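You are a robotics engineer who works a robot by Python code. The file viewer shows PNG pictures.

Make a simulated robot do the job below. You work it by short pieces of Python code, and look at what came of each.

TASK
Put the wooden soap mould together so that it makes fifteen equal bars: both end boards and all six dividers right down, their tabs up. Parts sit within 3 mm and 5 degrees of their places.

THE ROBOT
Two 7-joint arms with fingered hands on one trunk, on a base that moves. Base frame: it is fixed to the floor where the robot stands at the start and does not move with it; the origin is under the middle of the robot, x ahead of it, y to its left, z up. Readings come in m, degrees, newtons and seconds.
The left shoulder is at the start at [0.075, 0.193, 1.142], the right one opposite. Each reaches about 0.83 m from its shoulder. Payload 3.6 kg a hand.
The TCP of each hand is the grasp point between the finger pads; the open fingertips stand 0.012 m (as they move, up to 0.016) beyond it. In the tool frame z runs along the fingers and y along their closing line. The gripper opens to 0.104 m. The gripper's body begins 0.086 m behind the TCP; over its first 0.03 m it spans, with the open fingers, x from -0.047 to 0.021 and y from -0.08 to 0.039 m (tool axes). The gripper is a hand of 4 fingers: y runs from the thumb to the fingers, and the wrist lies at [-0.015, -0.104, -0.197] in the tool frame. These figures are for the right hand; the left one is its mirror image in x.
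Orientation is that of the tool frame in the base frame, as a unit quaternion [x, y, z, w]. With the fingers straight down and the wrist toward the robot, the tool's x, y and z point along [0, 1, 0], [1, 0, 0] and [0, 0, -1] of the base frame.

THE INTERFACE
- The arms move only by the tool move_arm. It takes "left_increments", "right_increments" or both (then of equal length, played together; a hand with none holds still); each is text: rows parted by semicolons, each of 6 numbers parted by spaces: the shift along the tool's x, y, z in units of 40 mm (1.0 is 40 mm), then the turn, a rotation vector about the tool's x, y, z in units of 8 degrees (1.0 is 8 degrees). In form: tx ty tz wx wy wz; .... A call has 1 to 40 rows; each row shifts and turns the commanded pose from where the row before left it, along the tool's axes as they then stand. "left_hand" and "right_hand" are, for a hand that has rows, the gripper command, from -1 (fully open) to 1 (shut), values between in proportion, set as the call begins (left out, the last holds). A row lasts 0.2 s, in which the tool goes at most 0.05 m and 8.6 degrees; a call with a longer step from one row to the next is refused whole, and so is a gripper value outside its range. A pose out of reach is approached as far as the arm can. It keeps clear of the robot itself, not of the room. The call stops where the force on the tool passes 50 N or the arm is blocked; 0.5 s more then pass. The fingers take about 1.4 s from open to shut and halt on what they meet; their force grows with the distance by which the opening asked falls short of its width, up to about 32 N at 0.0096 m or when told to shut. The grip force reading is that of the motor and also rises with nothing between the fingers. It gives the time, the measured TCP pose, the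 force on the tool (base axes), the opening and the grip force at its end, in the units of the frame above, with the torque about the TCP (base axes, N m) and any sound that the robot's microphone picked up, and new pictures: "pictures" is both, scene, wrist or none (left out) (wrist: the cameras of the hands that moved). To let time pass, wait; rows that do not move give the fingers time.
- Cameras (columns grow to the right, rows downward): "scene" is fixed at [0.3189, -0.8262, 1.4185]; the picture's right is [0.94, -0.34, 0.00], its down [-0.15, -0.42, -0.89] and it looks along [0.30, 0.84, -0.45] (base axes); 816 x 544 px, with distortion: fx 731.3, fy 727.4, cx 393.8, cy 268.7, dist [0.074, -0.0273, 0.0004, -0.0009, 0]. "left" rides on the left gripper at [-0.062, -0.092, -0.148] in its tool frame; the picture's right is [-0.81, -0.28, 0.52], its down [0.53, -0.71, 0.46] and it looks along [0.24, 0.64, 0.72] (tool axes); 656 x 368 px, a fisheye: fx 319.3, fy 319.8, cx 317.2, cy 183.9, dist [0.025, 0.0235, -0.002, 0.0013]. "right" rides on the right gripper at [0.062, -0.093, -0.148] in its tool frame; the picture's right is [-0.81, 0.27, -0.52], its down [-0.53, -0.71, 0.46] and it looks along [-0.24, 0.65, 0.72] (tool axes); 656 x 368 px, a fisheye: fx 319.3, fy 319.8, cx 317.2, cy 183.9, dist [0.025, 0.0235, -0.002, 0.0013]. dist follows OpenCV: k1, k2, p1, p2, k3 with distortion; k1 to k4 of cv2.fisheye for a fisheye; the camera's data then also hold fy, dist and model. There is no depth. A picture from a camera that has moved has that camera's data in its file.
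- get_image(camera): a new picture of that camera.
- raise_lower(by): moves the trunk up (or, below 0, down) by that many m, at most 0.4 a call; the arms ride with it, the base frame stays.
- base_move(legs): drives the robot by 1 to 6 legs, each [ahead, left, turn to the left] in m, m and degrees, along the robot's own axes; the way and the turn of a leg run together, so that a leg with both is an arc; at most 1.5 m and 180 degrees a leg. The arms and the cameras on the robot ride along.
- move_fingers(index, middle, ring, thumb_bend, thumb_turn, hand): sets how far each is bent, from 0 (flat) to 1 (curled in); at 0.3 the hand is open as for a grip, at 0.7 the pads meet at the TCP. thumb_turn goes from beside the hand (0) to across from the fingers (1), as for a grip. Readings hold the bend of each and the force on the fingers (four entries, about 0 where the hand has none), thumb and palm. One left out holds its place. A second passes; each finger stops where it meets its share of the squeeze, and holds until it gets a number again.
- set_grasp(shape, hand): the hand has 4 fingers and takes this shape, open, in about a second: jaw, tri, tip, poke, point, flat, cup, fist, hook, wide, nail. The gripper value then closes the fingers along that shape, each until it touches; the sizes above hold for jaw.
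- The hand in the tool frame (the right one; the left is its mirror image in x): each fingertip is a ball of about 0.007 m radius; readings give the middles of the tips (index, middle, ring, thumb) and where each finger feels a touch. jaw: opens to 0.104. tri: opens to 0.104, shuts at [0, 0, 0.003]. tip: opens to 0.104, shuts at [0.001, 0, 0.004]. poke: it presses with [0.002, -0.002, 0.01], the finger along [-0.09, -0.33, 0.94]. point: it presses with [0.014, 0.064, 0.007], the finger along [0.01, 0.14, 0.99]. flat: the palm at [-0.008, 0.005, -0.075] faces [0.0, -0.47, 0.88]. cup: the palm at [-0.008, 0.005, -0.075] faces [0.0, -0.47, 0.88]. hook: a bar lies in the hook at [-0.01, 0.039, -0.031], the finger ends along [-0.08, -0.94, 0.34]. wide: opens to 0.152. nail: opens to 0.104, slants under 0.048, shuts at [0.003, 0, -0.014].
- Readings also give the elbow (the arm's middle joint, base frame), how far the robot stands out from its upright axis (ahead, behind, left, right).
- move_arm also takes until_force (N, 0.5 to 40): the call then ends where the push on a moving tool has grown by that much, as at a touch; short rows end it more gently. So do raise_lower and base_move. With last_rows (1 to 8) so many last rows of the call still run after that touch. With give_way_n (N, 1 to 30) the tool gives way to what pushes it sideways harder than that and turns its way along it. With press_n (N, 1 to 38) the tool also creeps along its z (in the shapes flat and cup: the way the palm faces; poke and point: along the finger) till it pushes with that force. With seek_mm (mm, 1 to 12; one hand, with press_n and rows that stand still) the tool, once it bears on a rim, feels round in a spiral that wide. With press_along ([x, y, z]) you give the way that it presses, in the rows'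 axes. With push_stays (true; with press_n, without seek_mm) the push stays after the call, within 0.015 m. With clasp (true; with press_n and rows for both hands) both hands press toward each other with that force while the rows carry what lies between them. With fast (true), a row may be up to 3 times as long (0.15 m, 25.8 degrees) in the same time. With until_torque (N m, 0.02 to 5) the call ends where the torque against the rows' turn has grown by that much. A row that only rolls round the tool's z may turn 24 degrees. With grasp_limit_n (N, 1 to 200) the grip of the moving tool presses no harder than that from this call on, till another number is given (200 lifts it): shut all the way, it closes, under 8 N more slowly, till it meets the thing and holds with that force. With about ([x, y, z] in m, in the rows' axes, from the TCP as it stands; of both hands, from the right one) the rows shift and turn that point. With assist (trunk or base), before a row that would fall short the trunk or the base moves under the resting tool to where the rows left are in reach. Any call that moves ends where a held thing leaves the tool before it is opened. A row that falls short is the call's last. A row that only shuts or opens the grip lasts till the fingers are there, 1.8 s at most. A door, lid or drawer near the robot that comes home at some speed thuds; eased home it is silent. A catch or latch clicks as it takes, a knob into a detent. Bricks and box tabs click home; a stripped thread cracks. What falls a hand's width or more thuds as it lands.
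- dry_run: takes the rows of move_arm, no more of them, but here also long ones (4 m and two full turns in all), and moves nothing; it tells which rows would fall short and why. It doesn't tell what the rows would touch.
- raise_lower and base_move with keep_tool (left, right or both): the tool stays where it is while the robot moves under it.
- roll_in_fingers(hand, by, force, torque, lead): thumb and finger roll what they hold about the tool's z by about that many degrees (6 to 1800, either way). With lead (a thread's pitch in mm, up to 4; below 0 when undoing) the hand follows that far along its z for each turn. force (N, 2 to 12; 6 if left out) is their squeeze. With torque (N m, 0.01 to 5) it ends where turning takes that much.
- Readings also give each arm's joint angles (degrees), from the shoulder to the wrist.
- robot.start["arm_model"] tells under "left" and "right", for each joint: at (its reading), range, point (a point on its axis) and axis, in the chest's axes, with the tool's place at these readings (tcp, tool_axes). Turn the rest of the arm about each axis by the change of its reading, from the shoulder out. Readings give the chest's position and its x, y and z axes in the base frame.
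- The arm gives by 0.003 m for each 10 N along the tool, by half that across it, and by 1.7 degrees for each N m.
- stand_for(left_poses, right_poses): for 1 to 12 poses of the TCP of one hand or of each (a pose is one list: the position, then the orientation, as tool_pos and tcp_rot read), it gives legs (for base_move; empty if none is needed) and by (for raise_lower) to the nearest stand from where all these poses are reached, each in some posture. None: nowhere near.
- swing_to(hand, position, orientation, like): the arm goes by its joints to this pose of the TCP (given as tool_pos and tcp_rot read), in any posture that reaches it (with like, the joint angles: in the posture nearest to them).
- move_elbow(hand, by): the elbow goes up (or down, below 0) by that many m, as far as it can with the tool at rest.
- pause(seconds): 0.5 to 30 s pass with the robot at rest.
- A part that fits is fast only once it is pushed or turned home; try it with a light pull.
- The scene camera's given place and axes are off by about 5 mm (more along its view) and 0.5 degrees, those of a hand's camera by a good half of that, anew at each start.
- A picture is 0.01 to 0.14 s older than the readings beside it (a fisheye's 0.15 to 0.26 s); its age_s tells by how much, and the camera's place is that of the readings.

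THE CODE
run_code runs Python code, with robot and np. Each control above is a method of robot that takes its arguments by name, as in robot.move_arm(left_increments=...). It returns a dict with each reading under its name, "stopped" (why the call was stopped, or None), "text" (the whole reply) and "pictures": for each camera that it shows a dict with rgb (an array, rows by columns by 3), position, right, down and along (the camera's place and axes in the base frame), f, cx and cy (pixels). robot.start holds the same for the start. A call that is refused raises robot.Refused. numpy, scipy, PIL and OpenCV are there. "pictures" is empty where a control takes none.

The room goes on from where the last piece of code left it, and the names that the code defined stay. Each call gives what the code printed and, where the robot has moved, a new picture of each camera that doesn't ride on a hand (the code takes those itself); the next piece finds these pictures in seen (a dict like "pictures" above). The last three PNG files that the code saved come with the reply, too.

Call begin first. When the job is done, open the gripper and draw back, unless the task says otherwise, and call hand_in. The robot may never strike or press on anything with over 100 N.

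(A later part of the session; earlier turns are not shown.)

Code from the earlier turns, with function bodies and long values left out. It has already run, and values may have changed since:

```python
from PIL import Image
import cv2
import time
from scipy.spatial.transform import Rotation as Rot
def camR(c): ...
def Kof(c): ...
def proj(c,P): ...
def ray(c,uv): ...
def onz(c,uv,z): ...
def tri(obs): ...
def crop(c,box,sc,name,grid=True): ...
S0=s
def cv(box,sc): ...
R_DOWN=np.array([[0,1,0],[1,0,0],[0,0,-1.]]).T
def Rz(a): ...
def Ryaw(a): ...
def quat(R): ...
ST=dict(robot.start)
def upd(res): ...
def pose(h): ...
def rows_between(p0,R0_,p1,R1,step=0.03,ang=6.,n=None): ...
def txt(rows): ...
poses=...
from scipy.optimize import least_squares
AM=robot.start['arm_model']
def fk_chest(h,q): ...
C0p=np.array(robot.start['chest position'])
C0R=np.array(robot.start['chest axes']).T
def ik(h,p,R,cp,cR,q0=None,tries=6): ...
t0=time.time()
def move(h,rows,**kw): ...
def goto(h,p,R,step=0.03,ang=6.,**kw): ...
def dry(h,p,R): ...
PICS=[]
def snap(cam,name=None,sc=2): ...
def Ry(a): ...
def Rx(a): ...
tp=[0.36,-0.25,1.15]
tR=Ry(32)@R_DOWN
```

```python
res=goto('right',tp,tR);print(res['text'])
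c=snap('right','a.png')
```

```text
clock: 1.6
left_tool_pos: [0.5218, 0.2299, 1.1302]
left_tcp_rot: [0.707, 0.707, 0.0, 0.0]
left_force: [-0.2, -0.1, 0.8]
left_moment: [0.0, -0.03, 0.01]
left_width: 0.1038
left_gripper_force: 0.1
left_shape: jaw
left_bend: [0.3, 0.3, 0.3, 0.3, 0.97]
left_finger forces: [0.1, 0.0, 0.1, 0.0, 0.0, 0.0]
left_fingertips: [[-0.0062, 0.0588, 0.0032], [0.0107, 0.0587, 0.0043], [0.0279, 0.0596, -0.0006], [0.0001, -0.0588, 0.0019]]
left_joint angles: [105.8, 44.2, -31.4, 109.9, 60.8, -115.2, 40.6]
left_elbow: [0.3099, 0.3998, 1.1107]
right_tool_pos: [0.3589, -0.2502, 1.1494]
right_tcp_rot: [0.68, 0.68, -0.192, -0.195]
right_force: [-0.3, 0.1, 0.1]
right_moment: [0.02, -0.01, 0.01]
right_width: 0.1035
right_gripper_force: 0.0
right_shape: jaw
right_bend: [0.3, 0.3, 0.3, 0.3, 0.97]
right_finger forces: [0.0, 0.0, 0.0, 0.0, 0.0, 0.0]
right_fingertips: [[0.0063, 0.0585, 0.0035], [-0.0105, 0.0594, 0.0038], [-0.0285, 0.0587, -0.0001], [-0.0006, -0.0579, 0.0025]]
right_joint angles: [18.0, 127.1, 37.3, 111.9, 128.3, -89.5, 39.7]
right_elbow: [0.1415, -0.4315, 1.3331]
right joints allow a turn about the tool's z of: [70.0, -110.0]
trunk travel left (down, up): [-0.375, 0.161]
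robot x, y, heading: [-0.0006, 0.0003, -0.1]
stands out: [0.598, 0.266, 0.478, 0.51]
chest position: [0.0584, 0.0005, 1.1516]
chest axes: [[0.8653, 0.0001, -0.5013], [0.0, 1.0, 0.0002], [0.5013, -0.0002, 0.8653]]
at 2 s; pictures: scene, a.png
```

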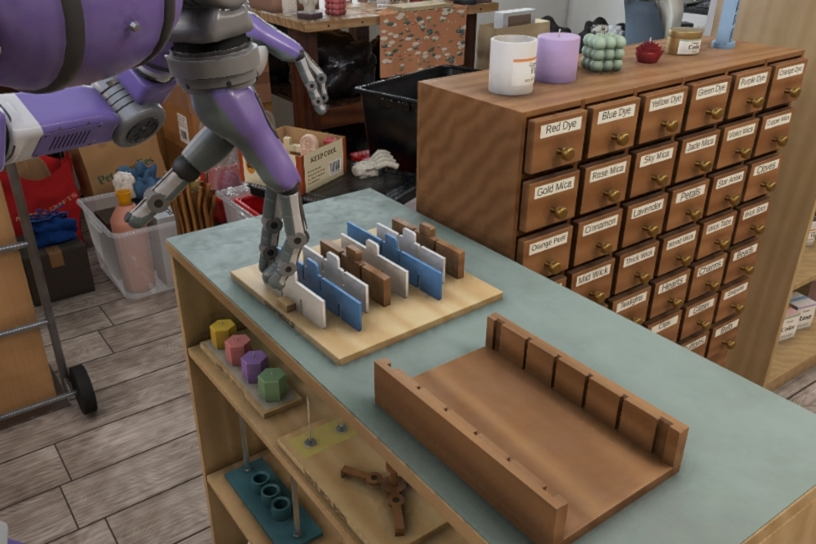

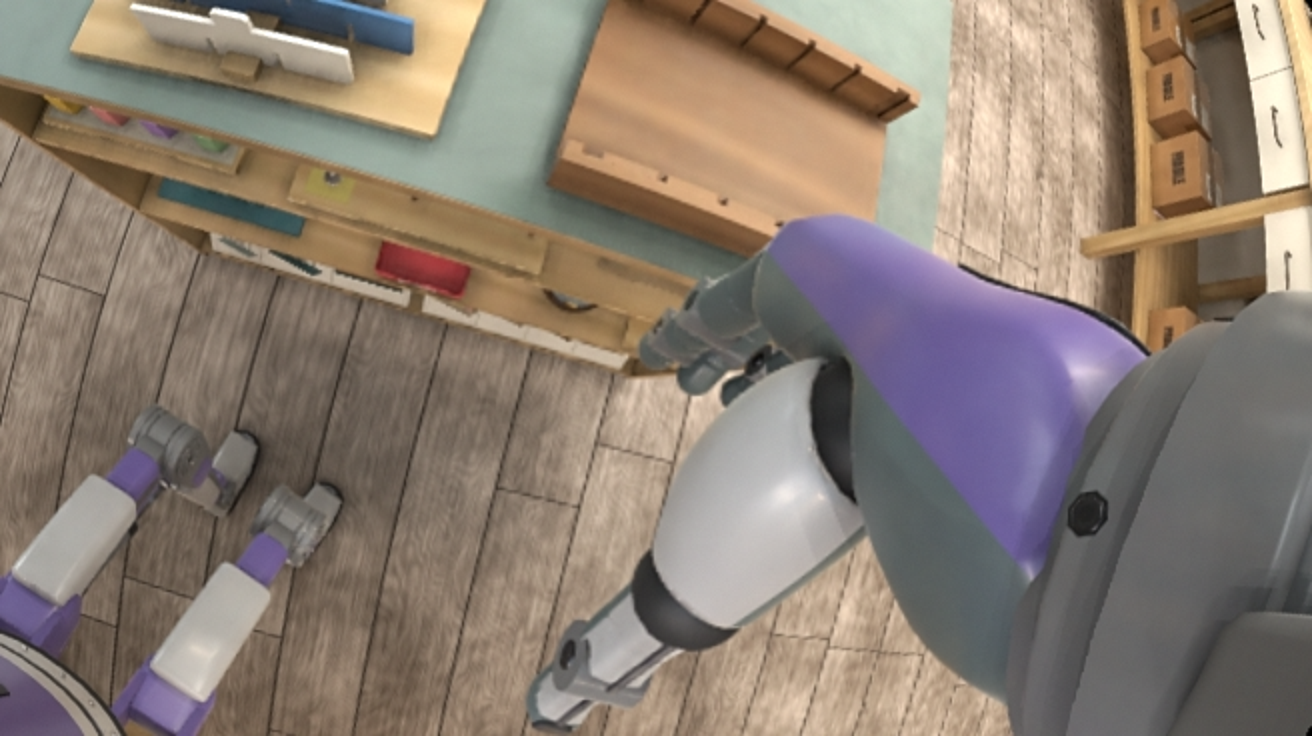

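```python
print(onz(c,(125,218),0.02),onz(c,(167,243),0.02))
for z in (0.3,0.4,0.5,0.6): print(z,onz(c,(20,300),z),onz(c,(85,345),z))
print('shelf foot',onz(c,(102,126),0),onz(c,(313,188),0))
def track(h,path,cp,cR,q0):
    out=[];q=q0
    for p,R in path:
        q,e=ik(h,np.array(p),R,cp,cR,q0=q,tries=1);out.append((np.round(q),round(e,1)))
    return out
path=[([0.486,0.07,0.955],Ryaw(18)),([0.716,0.144,0.955],Ryaw(18)),([0.716,0.144,1.04],Ryaw(18)),([0.68,-0.265,0.955],Ryaw(16.5)),([0.65,-0.2,1.04],Ryaw(60)),([0.625,-0.165,0.955],Ryaw(106.5)),([0.69,-0.38,0.955],Ryaw(106.5)),([0.69,-0.38,1.04],Ryaw(106.5))]
for (bx,by,bh,dz) in [(0.17,-0.16,30,0.0),(0.17,-0.16,30,0.08),(0.19,-0.18,25,0.08)]:
    print(bx,by,bh,dz,'gap',0.442-bx*.958-by*.287)
    cp=Rz(bh)@C0p+[bx,by,dz];cR=Rz(bh)@C0R
    for o in track('right',path,cp,cR,np.array([110,30,-80,120,60,-90,110.])): print('   ',o)
```

```text
[0.044  0.0922 0.02  ] [ 0.051  -0.1075  0.02  ]
0.3 [-0.3563  0.2392  0.3   ] [-0.3606 -0.0372  0.3   ]
0.4 [-0.2866  0.1975  0.4   ] [-0.2905 -0.052   0.4   ]
0.5 [-0.217   0.1558  0.5   ] [-0.2204 -0.0667  0.5   ]
0.6 [-0.1473  0.1141  0.6   ] [-0.1504 -0.0814  0.6   ]
shelf foot [0.299  0.3894 0.    ] [ 0.5639 -0.5132  0.    ]
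0.17 -0.16 30 0.0 gap 0.32506
    (array([ 141.,    9., -104.,  128.,   72.,  -93.,  131.]), np.float64(0.0))
    (array([124.,  17., -94.,  85.,  57., -82.,  83.]), np.float64(0.0))
    (array([134.,  16., -92.,  82.,  66., -86.,  78.]), np.float64(0.0))
    (array([ 94., 102., -64., 142.,  61., -66.,  62.]), np.float64(0.0))
    (array([ 78.,  95., -28., 133.,  98., -66.,  12.]), np.float64(0.0))
    (array([ 78.,  80., -42., 123., 111., -69., -39.]), np.float64(0.0))
    (array([ 96., 102., -69.,  96., 131., -82., -85.]), np.float64(0.0))
    (array([ 83., 102., -44.,  93., 135., -92., -78.]), np.float64(0.0))
0.17 -0.16 30 0.08 gap 0.32506
    (array([ 129.,    7., -111.,  126.,   58.,  -95.,  135.]), np.float64(0.0))
    (array([113.,  17., -93.,  83.,  47., -79.,  85.]), np.float64(0.0))
    (array([125.,  17., -93.,  85.,  58., -82.,  82.]), np.float64(0.0))
    (array([ 85.,  99., -74., 140.,  41., -57.,  73.]), np.float64(0.0))
    (array([ 78.,  97., -47., 136.,  86., -51.,  13.]), np.float64(0.0))
    (array([ 66.,  79., -44., 121., 103., -60., -45.]), np.float64(0.0))
    (array([ 93.,  99., -80.,  95., 132., -71., -94.]), np.float64(0.0))
    (array([104., 101., -74.,  96., 130., -84., -83.]), np.float64(0.0))
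0.19 -0.18 25 0.08 gap 0.31164
    (array([ 126.,   -3., -108.,  119.,   58.,  -96.,  132.]), np.float64(0.0))
    (array([112.,   5., -92.,  76.,  46., -79.,  83.]), np.float64(0.0))
    (array([123.,   6., -91.,  77.,  57., -83.,  81.]), np.float64(0.0))
    (array([ 75.,  86., -62., 141.,  40., -68.,  73.]), np.float64(0.0))
    (array([ 92.,  83., -57., 138.,  79., -61.,  21.]), np.float64(0.0))
    (array([ 81.,  69., -58., 122.,  98., -62., -38.]), np.float64(0.0))
    (array([ 90.,  93., -74., 100., 127., -69., -86.]), np.float64(0.0))
    (array([ 97.,  95., -66., 102., 128., -81., -77.]), np.float64(0.0))
at 2 s; pictures: none, as the robot has not moved
```

```python
res=goto('right',[0.44,-0.205,1.17],R_DOWN)
res=upd(robot.raise_lower(by=0.06));print(res['stopped'],ST['chest position'],ST['chest axes'])
res=upd(robot.base_move(legs=[[0.145,-0.14,0],[0,0,25]]));print(res['text'])
c=snap('right','a.png');c=snap('left','b.png')
```

```text
None [0.0448, -0.001, 1.2095] [[0.9042, 0.0, -0.4272], [0.0, 1.0, 0.0], [0.4272, 0.0, 0.9042]]
clock: 7.8
left_tool_pos: [0.5202, 0.2916, 1.19]
left_tcp_rot: [0.535, 0.845, -0.001, 0.0]
left_force: [0.2, -0.2, -0.1]
left_moment: [0.01, 0.02, 0.01]
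left_width: 0.1038
left_gripper_force: 0.0
left_shape: jaw
left_bend: [0.3, 0.3, 0.3, 0.3, 0.97]
left_finger forces: [0.0, 0.0, 0.1, 0.0, 0.0, 0.0]
left_fingertips: [[-0.0062, 0.0588, 0.0032], [0.0107, 0.0587, 0.0043], [0.0279, 0.0596, -0.0006], [0.0001, -0.0588, 0.0019]]
left_joint angles: [100.5, 41.8, -30.4, 107.0, 58.0, -115.4, 38.0]
left_elbow: [0.2529, 0.3426, 1.1621]
right_tool_pos: [0.6312, -0.1367, 1.2283]
right_tcp_rot: [0.535, 0.845, -0.003, 0.001]
right_force: [-0.5, 0.8, 1.5]
right_moment: [0.0, 0.01, 0.04]
right_width: 0.1035
right_gripper_force: 0.0
right_shape: jaw
right_bend: [0.3, 0.3, 0.3, 0.3, 0.97]
right_finger forces: [0.0, 0.1, 0.0, 0.0, 0.1, 0.0]
right_fingertips: [[0.0063, 0.0585, 0.0035], [-0.0105, 0.0594, 0.0038], [-0.0285, 0.0587, -0.0001], [-0.0006, -0.0579, 0.0025]]
right_joint angles: [17.5, 133.7, 35.4, 118.6, 109.8, -61.7, 52.4]
right_elbow: [0.4251, -0.46, 1.4269]
trunk travel left (down, up): [-0.432, 0.104]
robot x, y, heading: [0.1444, -0.1428, 25.2]
stands out: [0.598, 0.26, 0.468, 0.484]
chest position: [0.1863, -0.1197, 1.2096]
chest axes: [[0.8176, 0.3863, -0.427], [-0.4271, 0.9042, 0.0002], [0.3861, 0.1822, 0.9043]]
at 8 s; pictures: scene, a.png, b.png
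```

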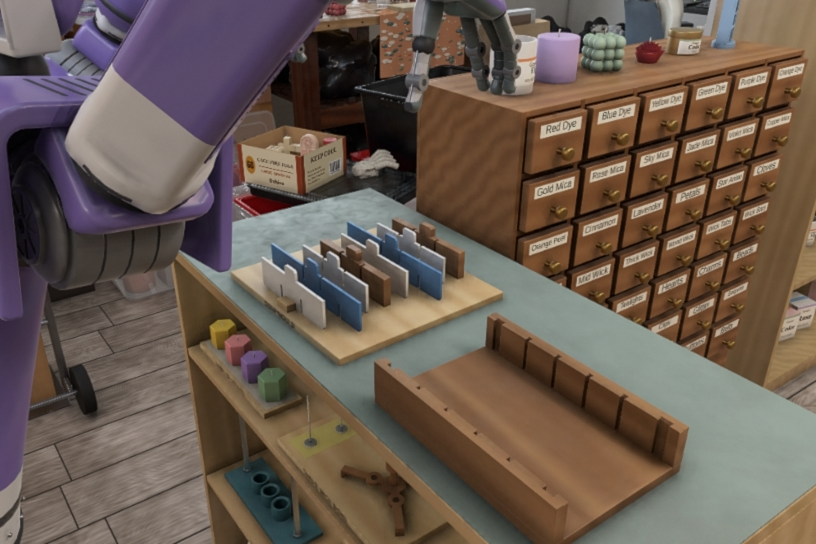

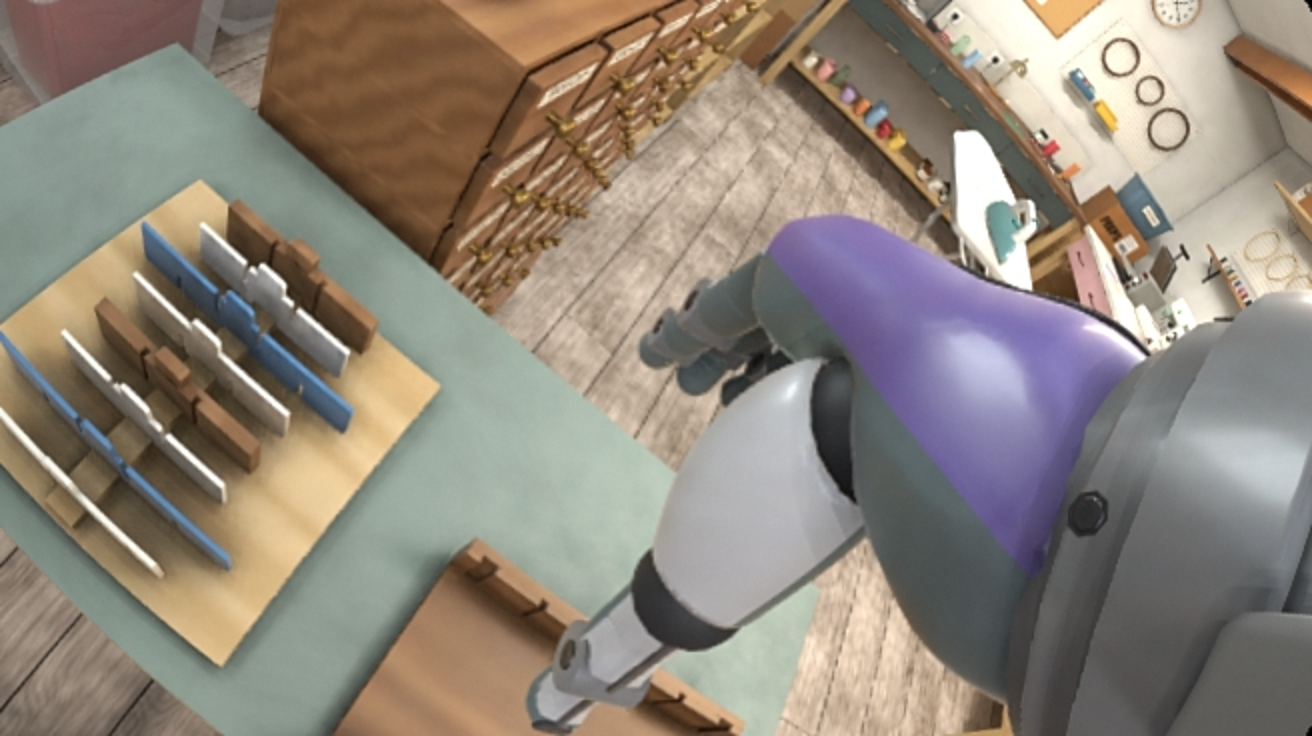

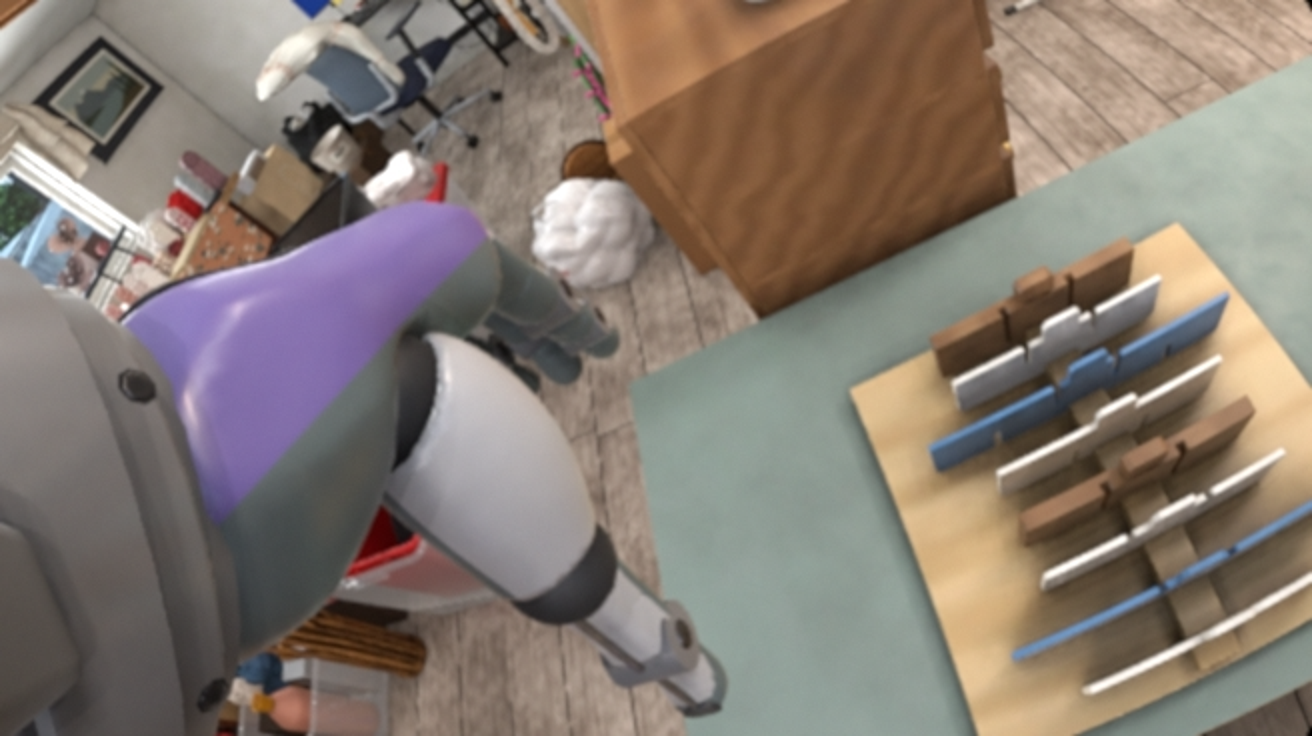

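```python
def sheet(cs,name,cols=2,sc=1.25):
    ims=[cv2.resize(c['rgb'],None,fx=sc,fy=sc,interpolation=cv2.INTER_CUBIC) for c in cs]
    while len(ims)%cols: ims.append(np.zeros_like(ims[0]))
    Image.fromarray(np.vstack([np.hstack(ims[i:i+cols]) for i in range(0,len(ims),cols)])).save(name)
cs=[]
for p,y in [((0.62,-0.30,1.12),17),((0.66,-0.38,1.03),17),((0.66,-0.27,1.01),17),((0.68,-0.33,1.05),60),((0.70,-0.34,1.08),100),((0.70,-0.38,1.01),106.5),((0.66,-0.27,1.01),106.5),((0.63,-0.17,1.01),106.5)]:
    d=dry('right',p,Ryaw(y))
    if 'every row' not in d: print(p,y,d);continue
    res=goto('right',p,Ryaw(y))
    robot.pause(seconds=0.5);upd(robot.pause(seconds=0.5))
    pp,RR=pose('right');print(p,y,np.round((pp-p)*1000,1),np.round(np.degrees(Rot.from_matrix(RR@Ryaw(y).T).as_rotvec()),2),ST['right_joint angles'],ST['chest position'])
    cs.append(snap('right'))
sheet(cs,'a.png')
```

```text
(0.62, -0.3, 1.12) 17 [-0.2  2.2  1.2] [ 0.05 -0.32 -0.26] [74.2, 111.1, -28.5, 137.4, 89.0, -67.7, 47.7] [0.1863, -0.1202, 1.2077]
(0.66, -0.38, 1.03) 17 [-0.7 -0.4 -1. ] [-0.12  0.23  0.09] [74.9, 117.9, -57.4, 128.3, 81.8, -42.8, 33.1] [0.1862, -0.1202, 1.2077]
(0.66, -0.27, 1.01) 17 [ 1.2 -1.3  1.6] [-0.12  0.23  0.09] [70.3, 96.5, -45.3, 135.3, 63.0, -63.8, 56.9] [0.1862, -0.1203, 1.2077]
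(0.68, -0.33, 1.05) 60 [ 0.4  2.1 -1.1] [ 0.44 -0.12  0.09] [77.5, 103.2, -49.9, 111.7, 115.6, -55.7, -28.7] [0.1865, -0.1197, 1.2065]
(0.7, -0.34, 1.08) 100 [-0.9  0.4  1.3] [-0.1  -0.12 -0.02] [83.7, 82.0, -40.0, 85.8, 119.4, -95.2, -66.0] [0.1857, -0.1205, 1.212]
(0.7, -0.38, 1.01) 106.5 [ 0.4 -1.6 -0.3] [-0.13  0.1   0.05] [73.9, 84.2, -43.5, 79.6, 122.1, -92.4, -85.2] [0.1857, -0.1205, 1.212]
(0.66, -0.27, 1.01) 106.5 [ 1.2 -1.7 -0.8] [-0.23 -0.03 -0.06] [72.9, 81.4, -42.3, 100.7, 118.7, -80.9, -65.3] [0.1857, -0.1205, 1.212]
(0.63, -0.17, 1.01) 106.5 [-1.1  1.4 -0.2] [ 0.11  0.02 -0.06] [84.0, 71.2, -50.7, 111.0, 110.4, -75.5, -46.1] [0.1863, -0.1192, 1.2078]
at 28 s; pictures: scene, a.png
```

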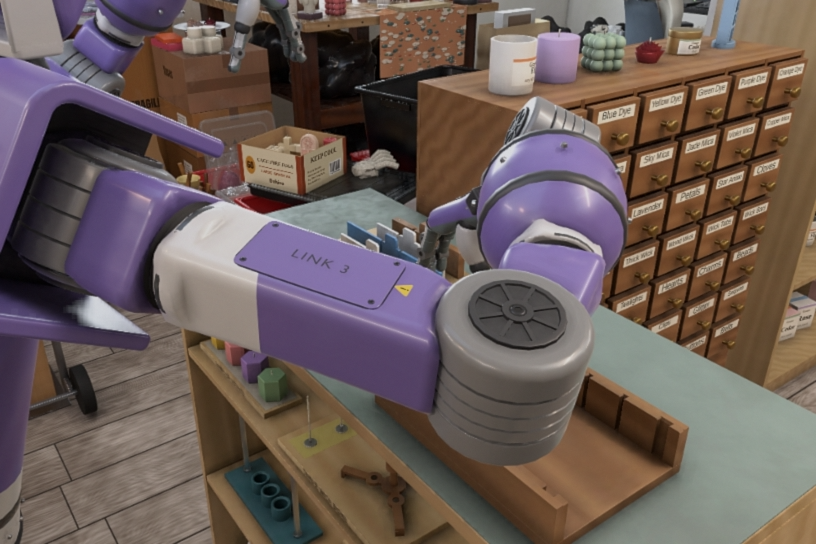

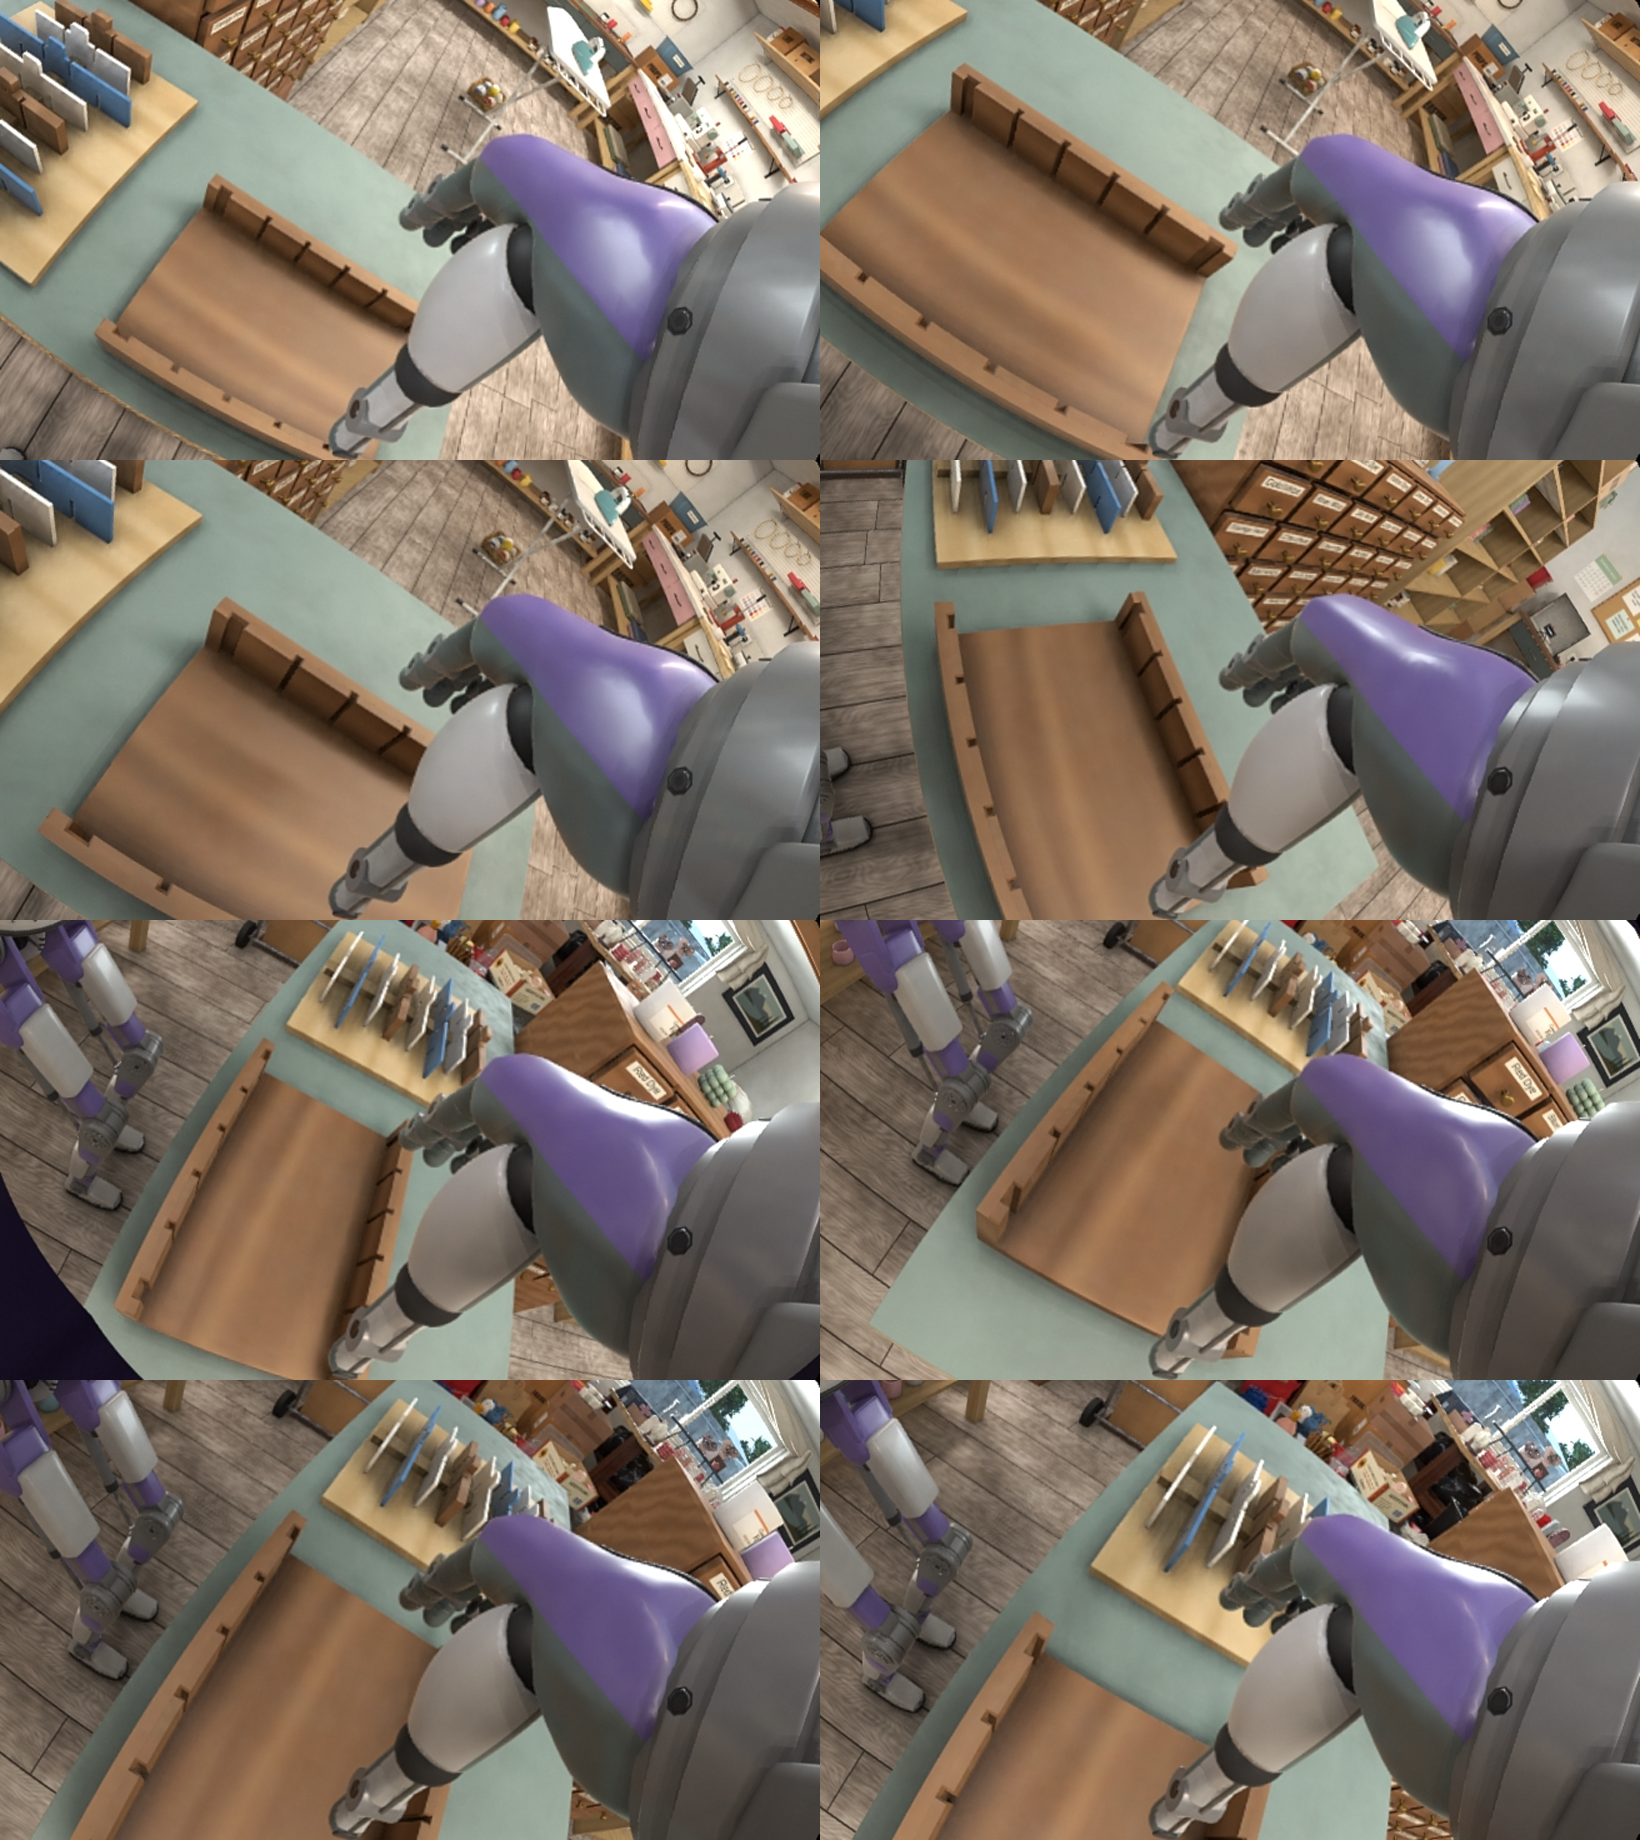

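```python
cs2=[]
for p,R in [((0.64,-0.08,1.04),Ryaw(70)),((0.62,-0.02,1.03),Ryaw(18)),((0.53,0.0,1.02),Ryaw(18)),((0.47,0.02,1.03),Ryaw(10)),((0.60,0.08,1.02),Ryaw(18)),((0.70,0.09,1.02),Ryaw(18)),((0.66,0.05,1.1),Ryaw(40)),((0.62,-0.1,1.08),Rz(18)@Ry(15)@R_DOWN)]:
    d=dry('right',p,R)
    if 'every row' not in d: print(p,d);continue
    res=goto('right',p,R)
    upd(robot.pause(seconds=0.7))
    pp,RR=pose('right');print(p,np.round((pp-p)*1000,1),np.round(np.degrees(Rot.from_matrix(RR@R.T).as_rotvec()),2),ST['right_joint angles'],ST['right_elbow'])
    cs2.append(snap('right'))
sheet(cs2,'a.png')
```

```text
(0.64, -0.08, 1.04) [-0.1 -0.3  0.5] [0.04 0.23 0.19] [92.3, 60.1, -53.9, 119.7, 81.1, -72.8, 10.7] [0.5498, -0.4485, 1.1469]
(0.62, -0.02, 1.03) [0.6 0.6 0.2] [-0.07 -0.09 -0.18] [98.3, 38.1, -65.5, 125.4, 48.1, -105.8, 79.4] [0.5853, -0.3311, 1.1355]
(0.53, 0.0, 1.02) [-0.5  2.  -0.7] [-0.16 -0.03 -0.18] [109.9, 29.6, -81.2, 135.2, 54.8, -109.7, 103.8] [0.5953, -0.2788, 1.1763]
(0.47, 0.02, 1.03) [ 0.2 -2.5  0.9] [ 0.26 -0.22  0.23] [120.4, 15.8, -87.5, 135.0, 67.6, -114.3, 128.3] [0.5859, -0.2094, 1.2269]
(0.6, 0.08, 1.02) [ 0.   0.3 -0.7] [ 0.07  0.09 -0.18] [124.4, 22.3, -96.9, 111.0, 59.8, -88.1, 98.1] [0.5879, -0.242, 1.2413]
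(0.7, 0.09, 1.02) [-0.4  0.   0.4] [-0.13 -0.19 -0.18] [121.8, 22.9, -95.8, 91.6, 59.4, -78.8, 80.4] [0.5962, -0.2475, 1.2306]
(0.66, 0.05, 1.1) [ 2.2 -1.1 -1.6] [0.05 0.1  0.2 ] [127.7, 35.7, -89.7, 105.0, 71.5, -73.9, 58.0] [0.5889, -0.3181, 1.2672]
(0.62, -0.1, 1.08) [-0.9  0.6  1.3] [-0.03  0.21  0.13] [129.7, 54.2, -89.4, 121.0, 83.2, -90.4, 73.7] [0.5641, -0.4156, 1.2613]
at 46 s; pictures: scene, a.png
```

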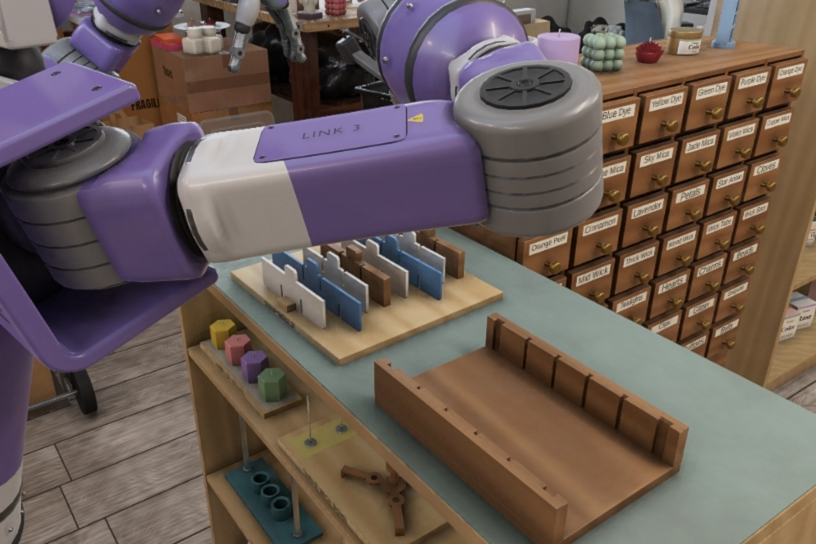

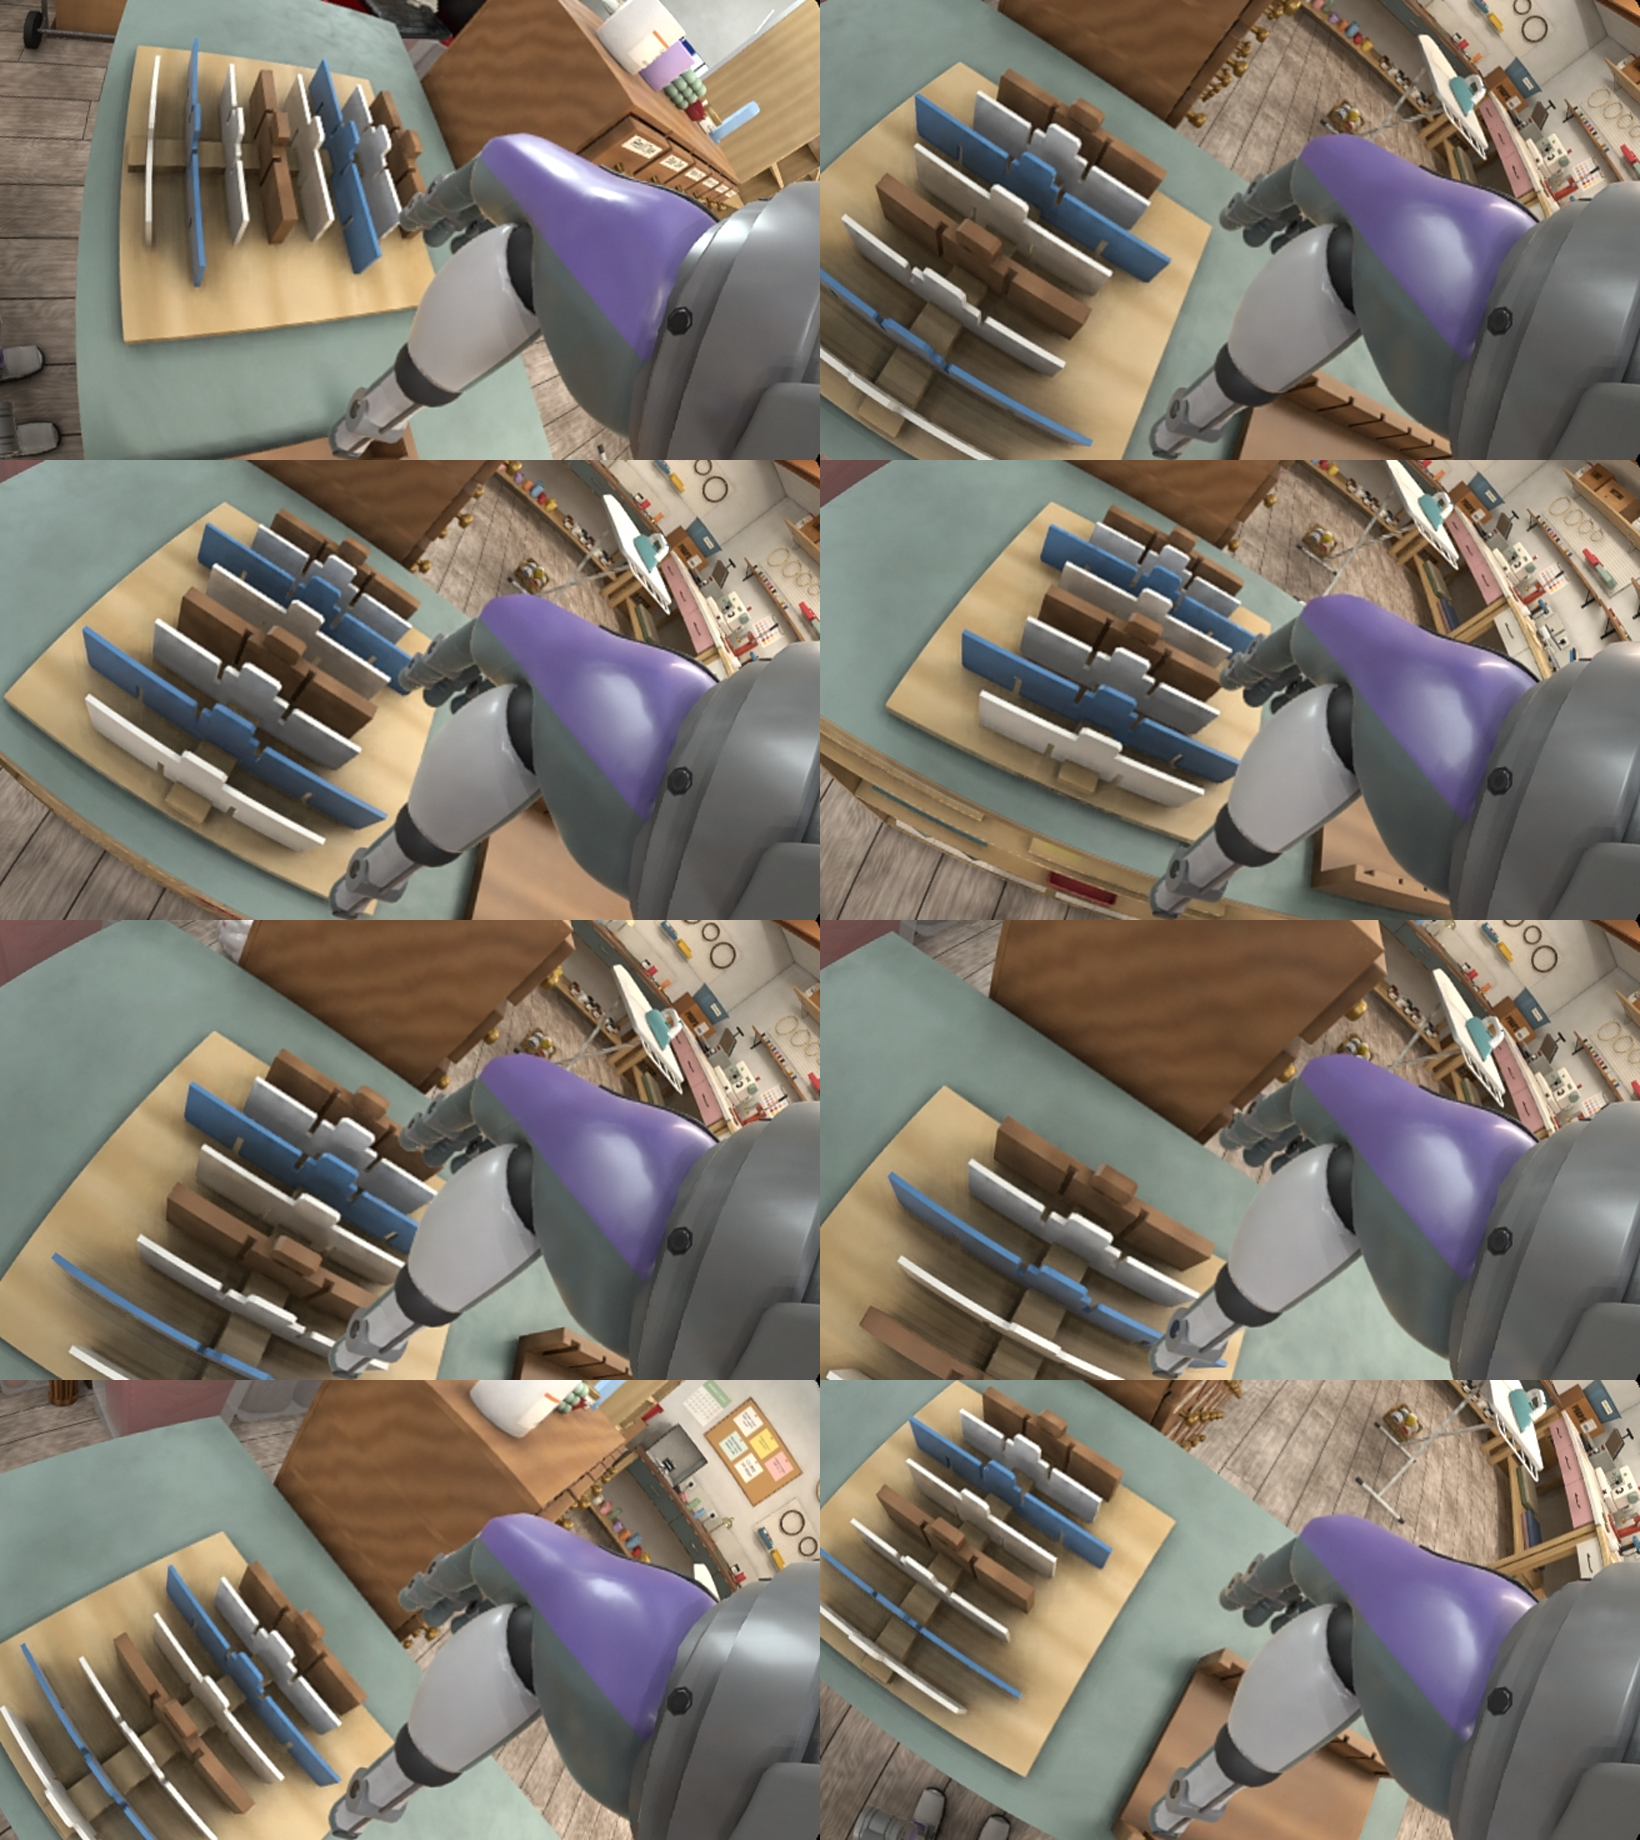

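```python
for c in PICS: print(c['id'],c['cam'],c['tp'],end=' | ')
crop(cs2[2],(40,20,350,330),4.5,'a.png')
crop(cs2[5],(30,130,340,368),5,'b.png')
crop(cs2[0],(80,10,360,250),5,'c.png')
```

```text
0 right [ 0.3589 -0.2502  1.1494] | 1 right [ 0.6312 -0.1367  1.2283] | 2 left [0.5202 0.2916 1.19  ] | 3 right [ 0.6198 -0.2978  1.1212] | 4 right [ 0.6593 -0.3804  1.029 ] | 5 right [ 0.6612 -0.2713  1.0116] | 6 right [ 0.6804 -0.3279  1.0489] | 7 right [ 0.6991 -0.3396  1.0813] | 8 right [ 0.7004 -0.3816  1.0097] | 9 right [ 0.6612 -0.2717  1.0092] | 10 right [ 0.6289 -0.1686  1.0098] | 11 right [ 0.6399 -0.0803  1.0405] | 12 right [ 0.6206 -0.0194  1.0302] | 13 right [0.5295 0.002  1.0193] | 14 right [0.4702 0.0175 1.0309] | 15 right [0.6    0.0803 1.0193] | 16 right [0.6996 0.09   1.0204] | 17 right [0.6622 0.0489 1.0984] | 18 right [ 0.6191 -0.0994  1.0813] |
at 46 s; pictures: a.png, b.png, c.png
```

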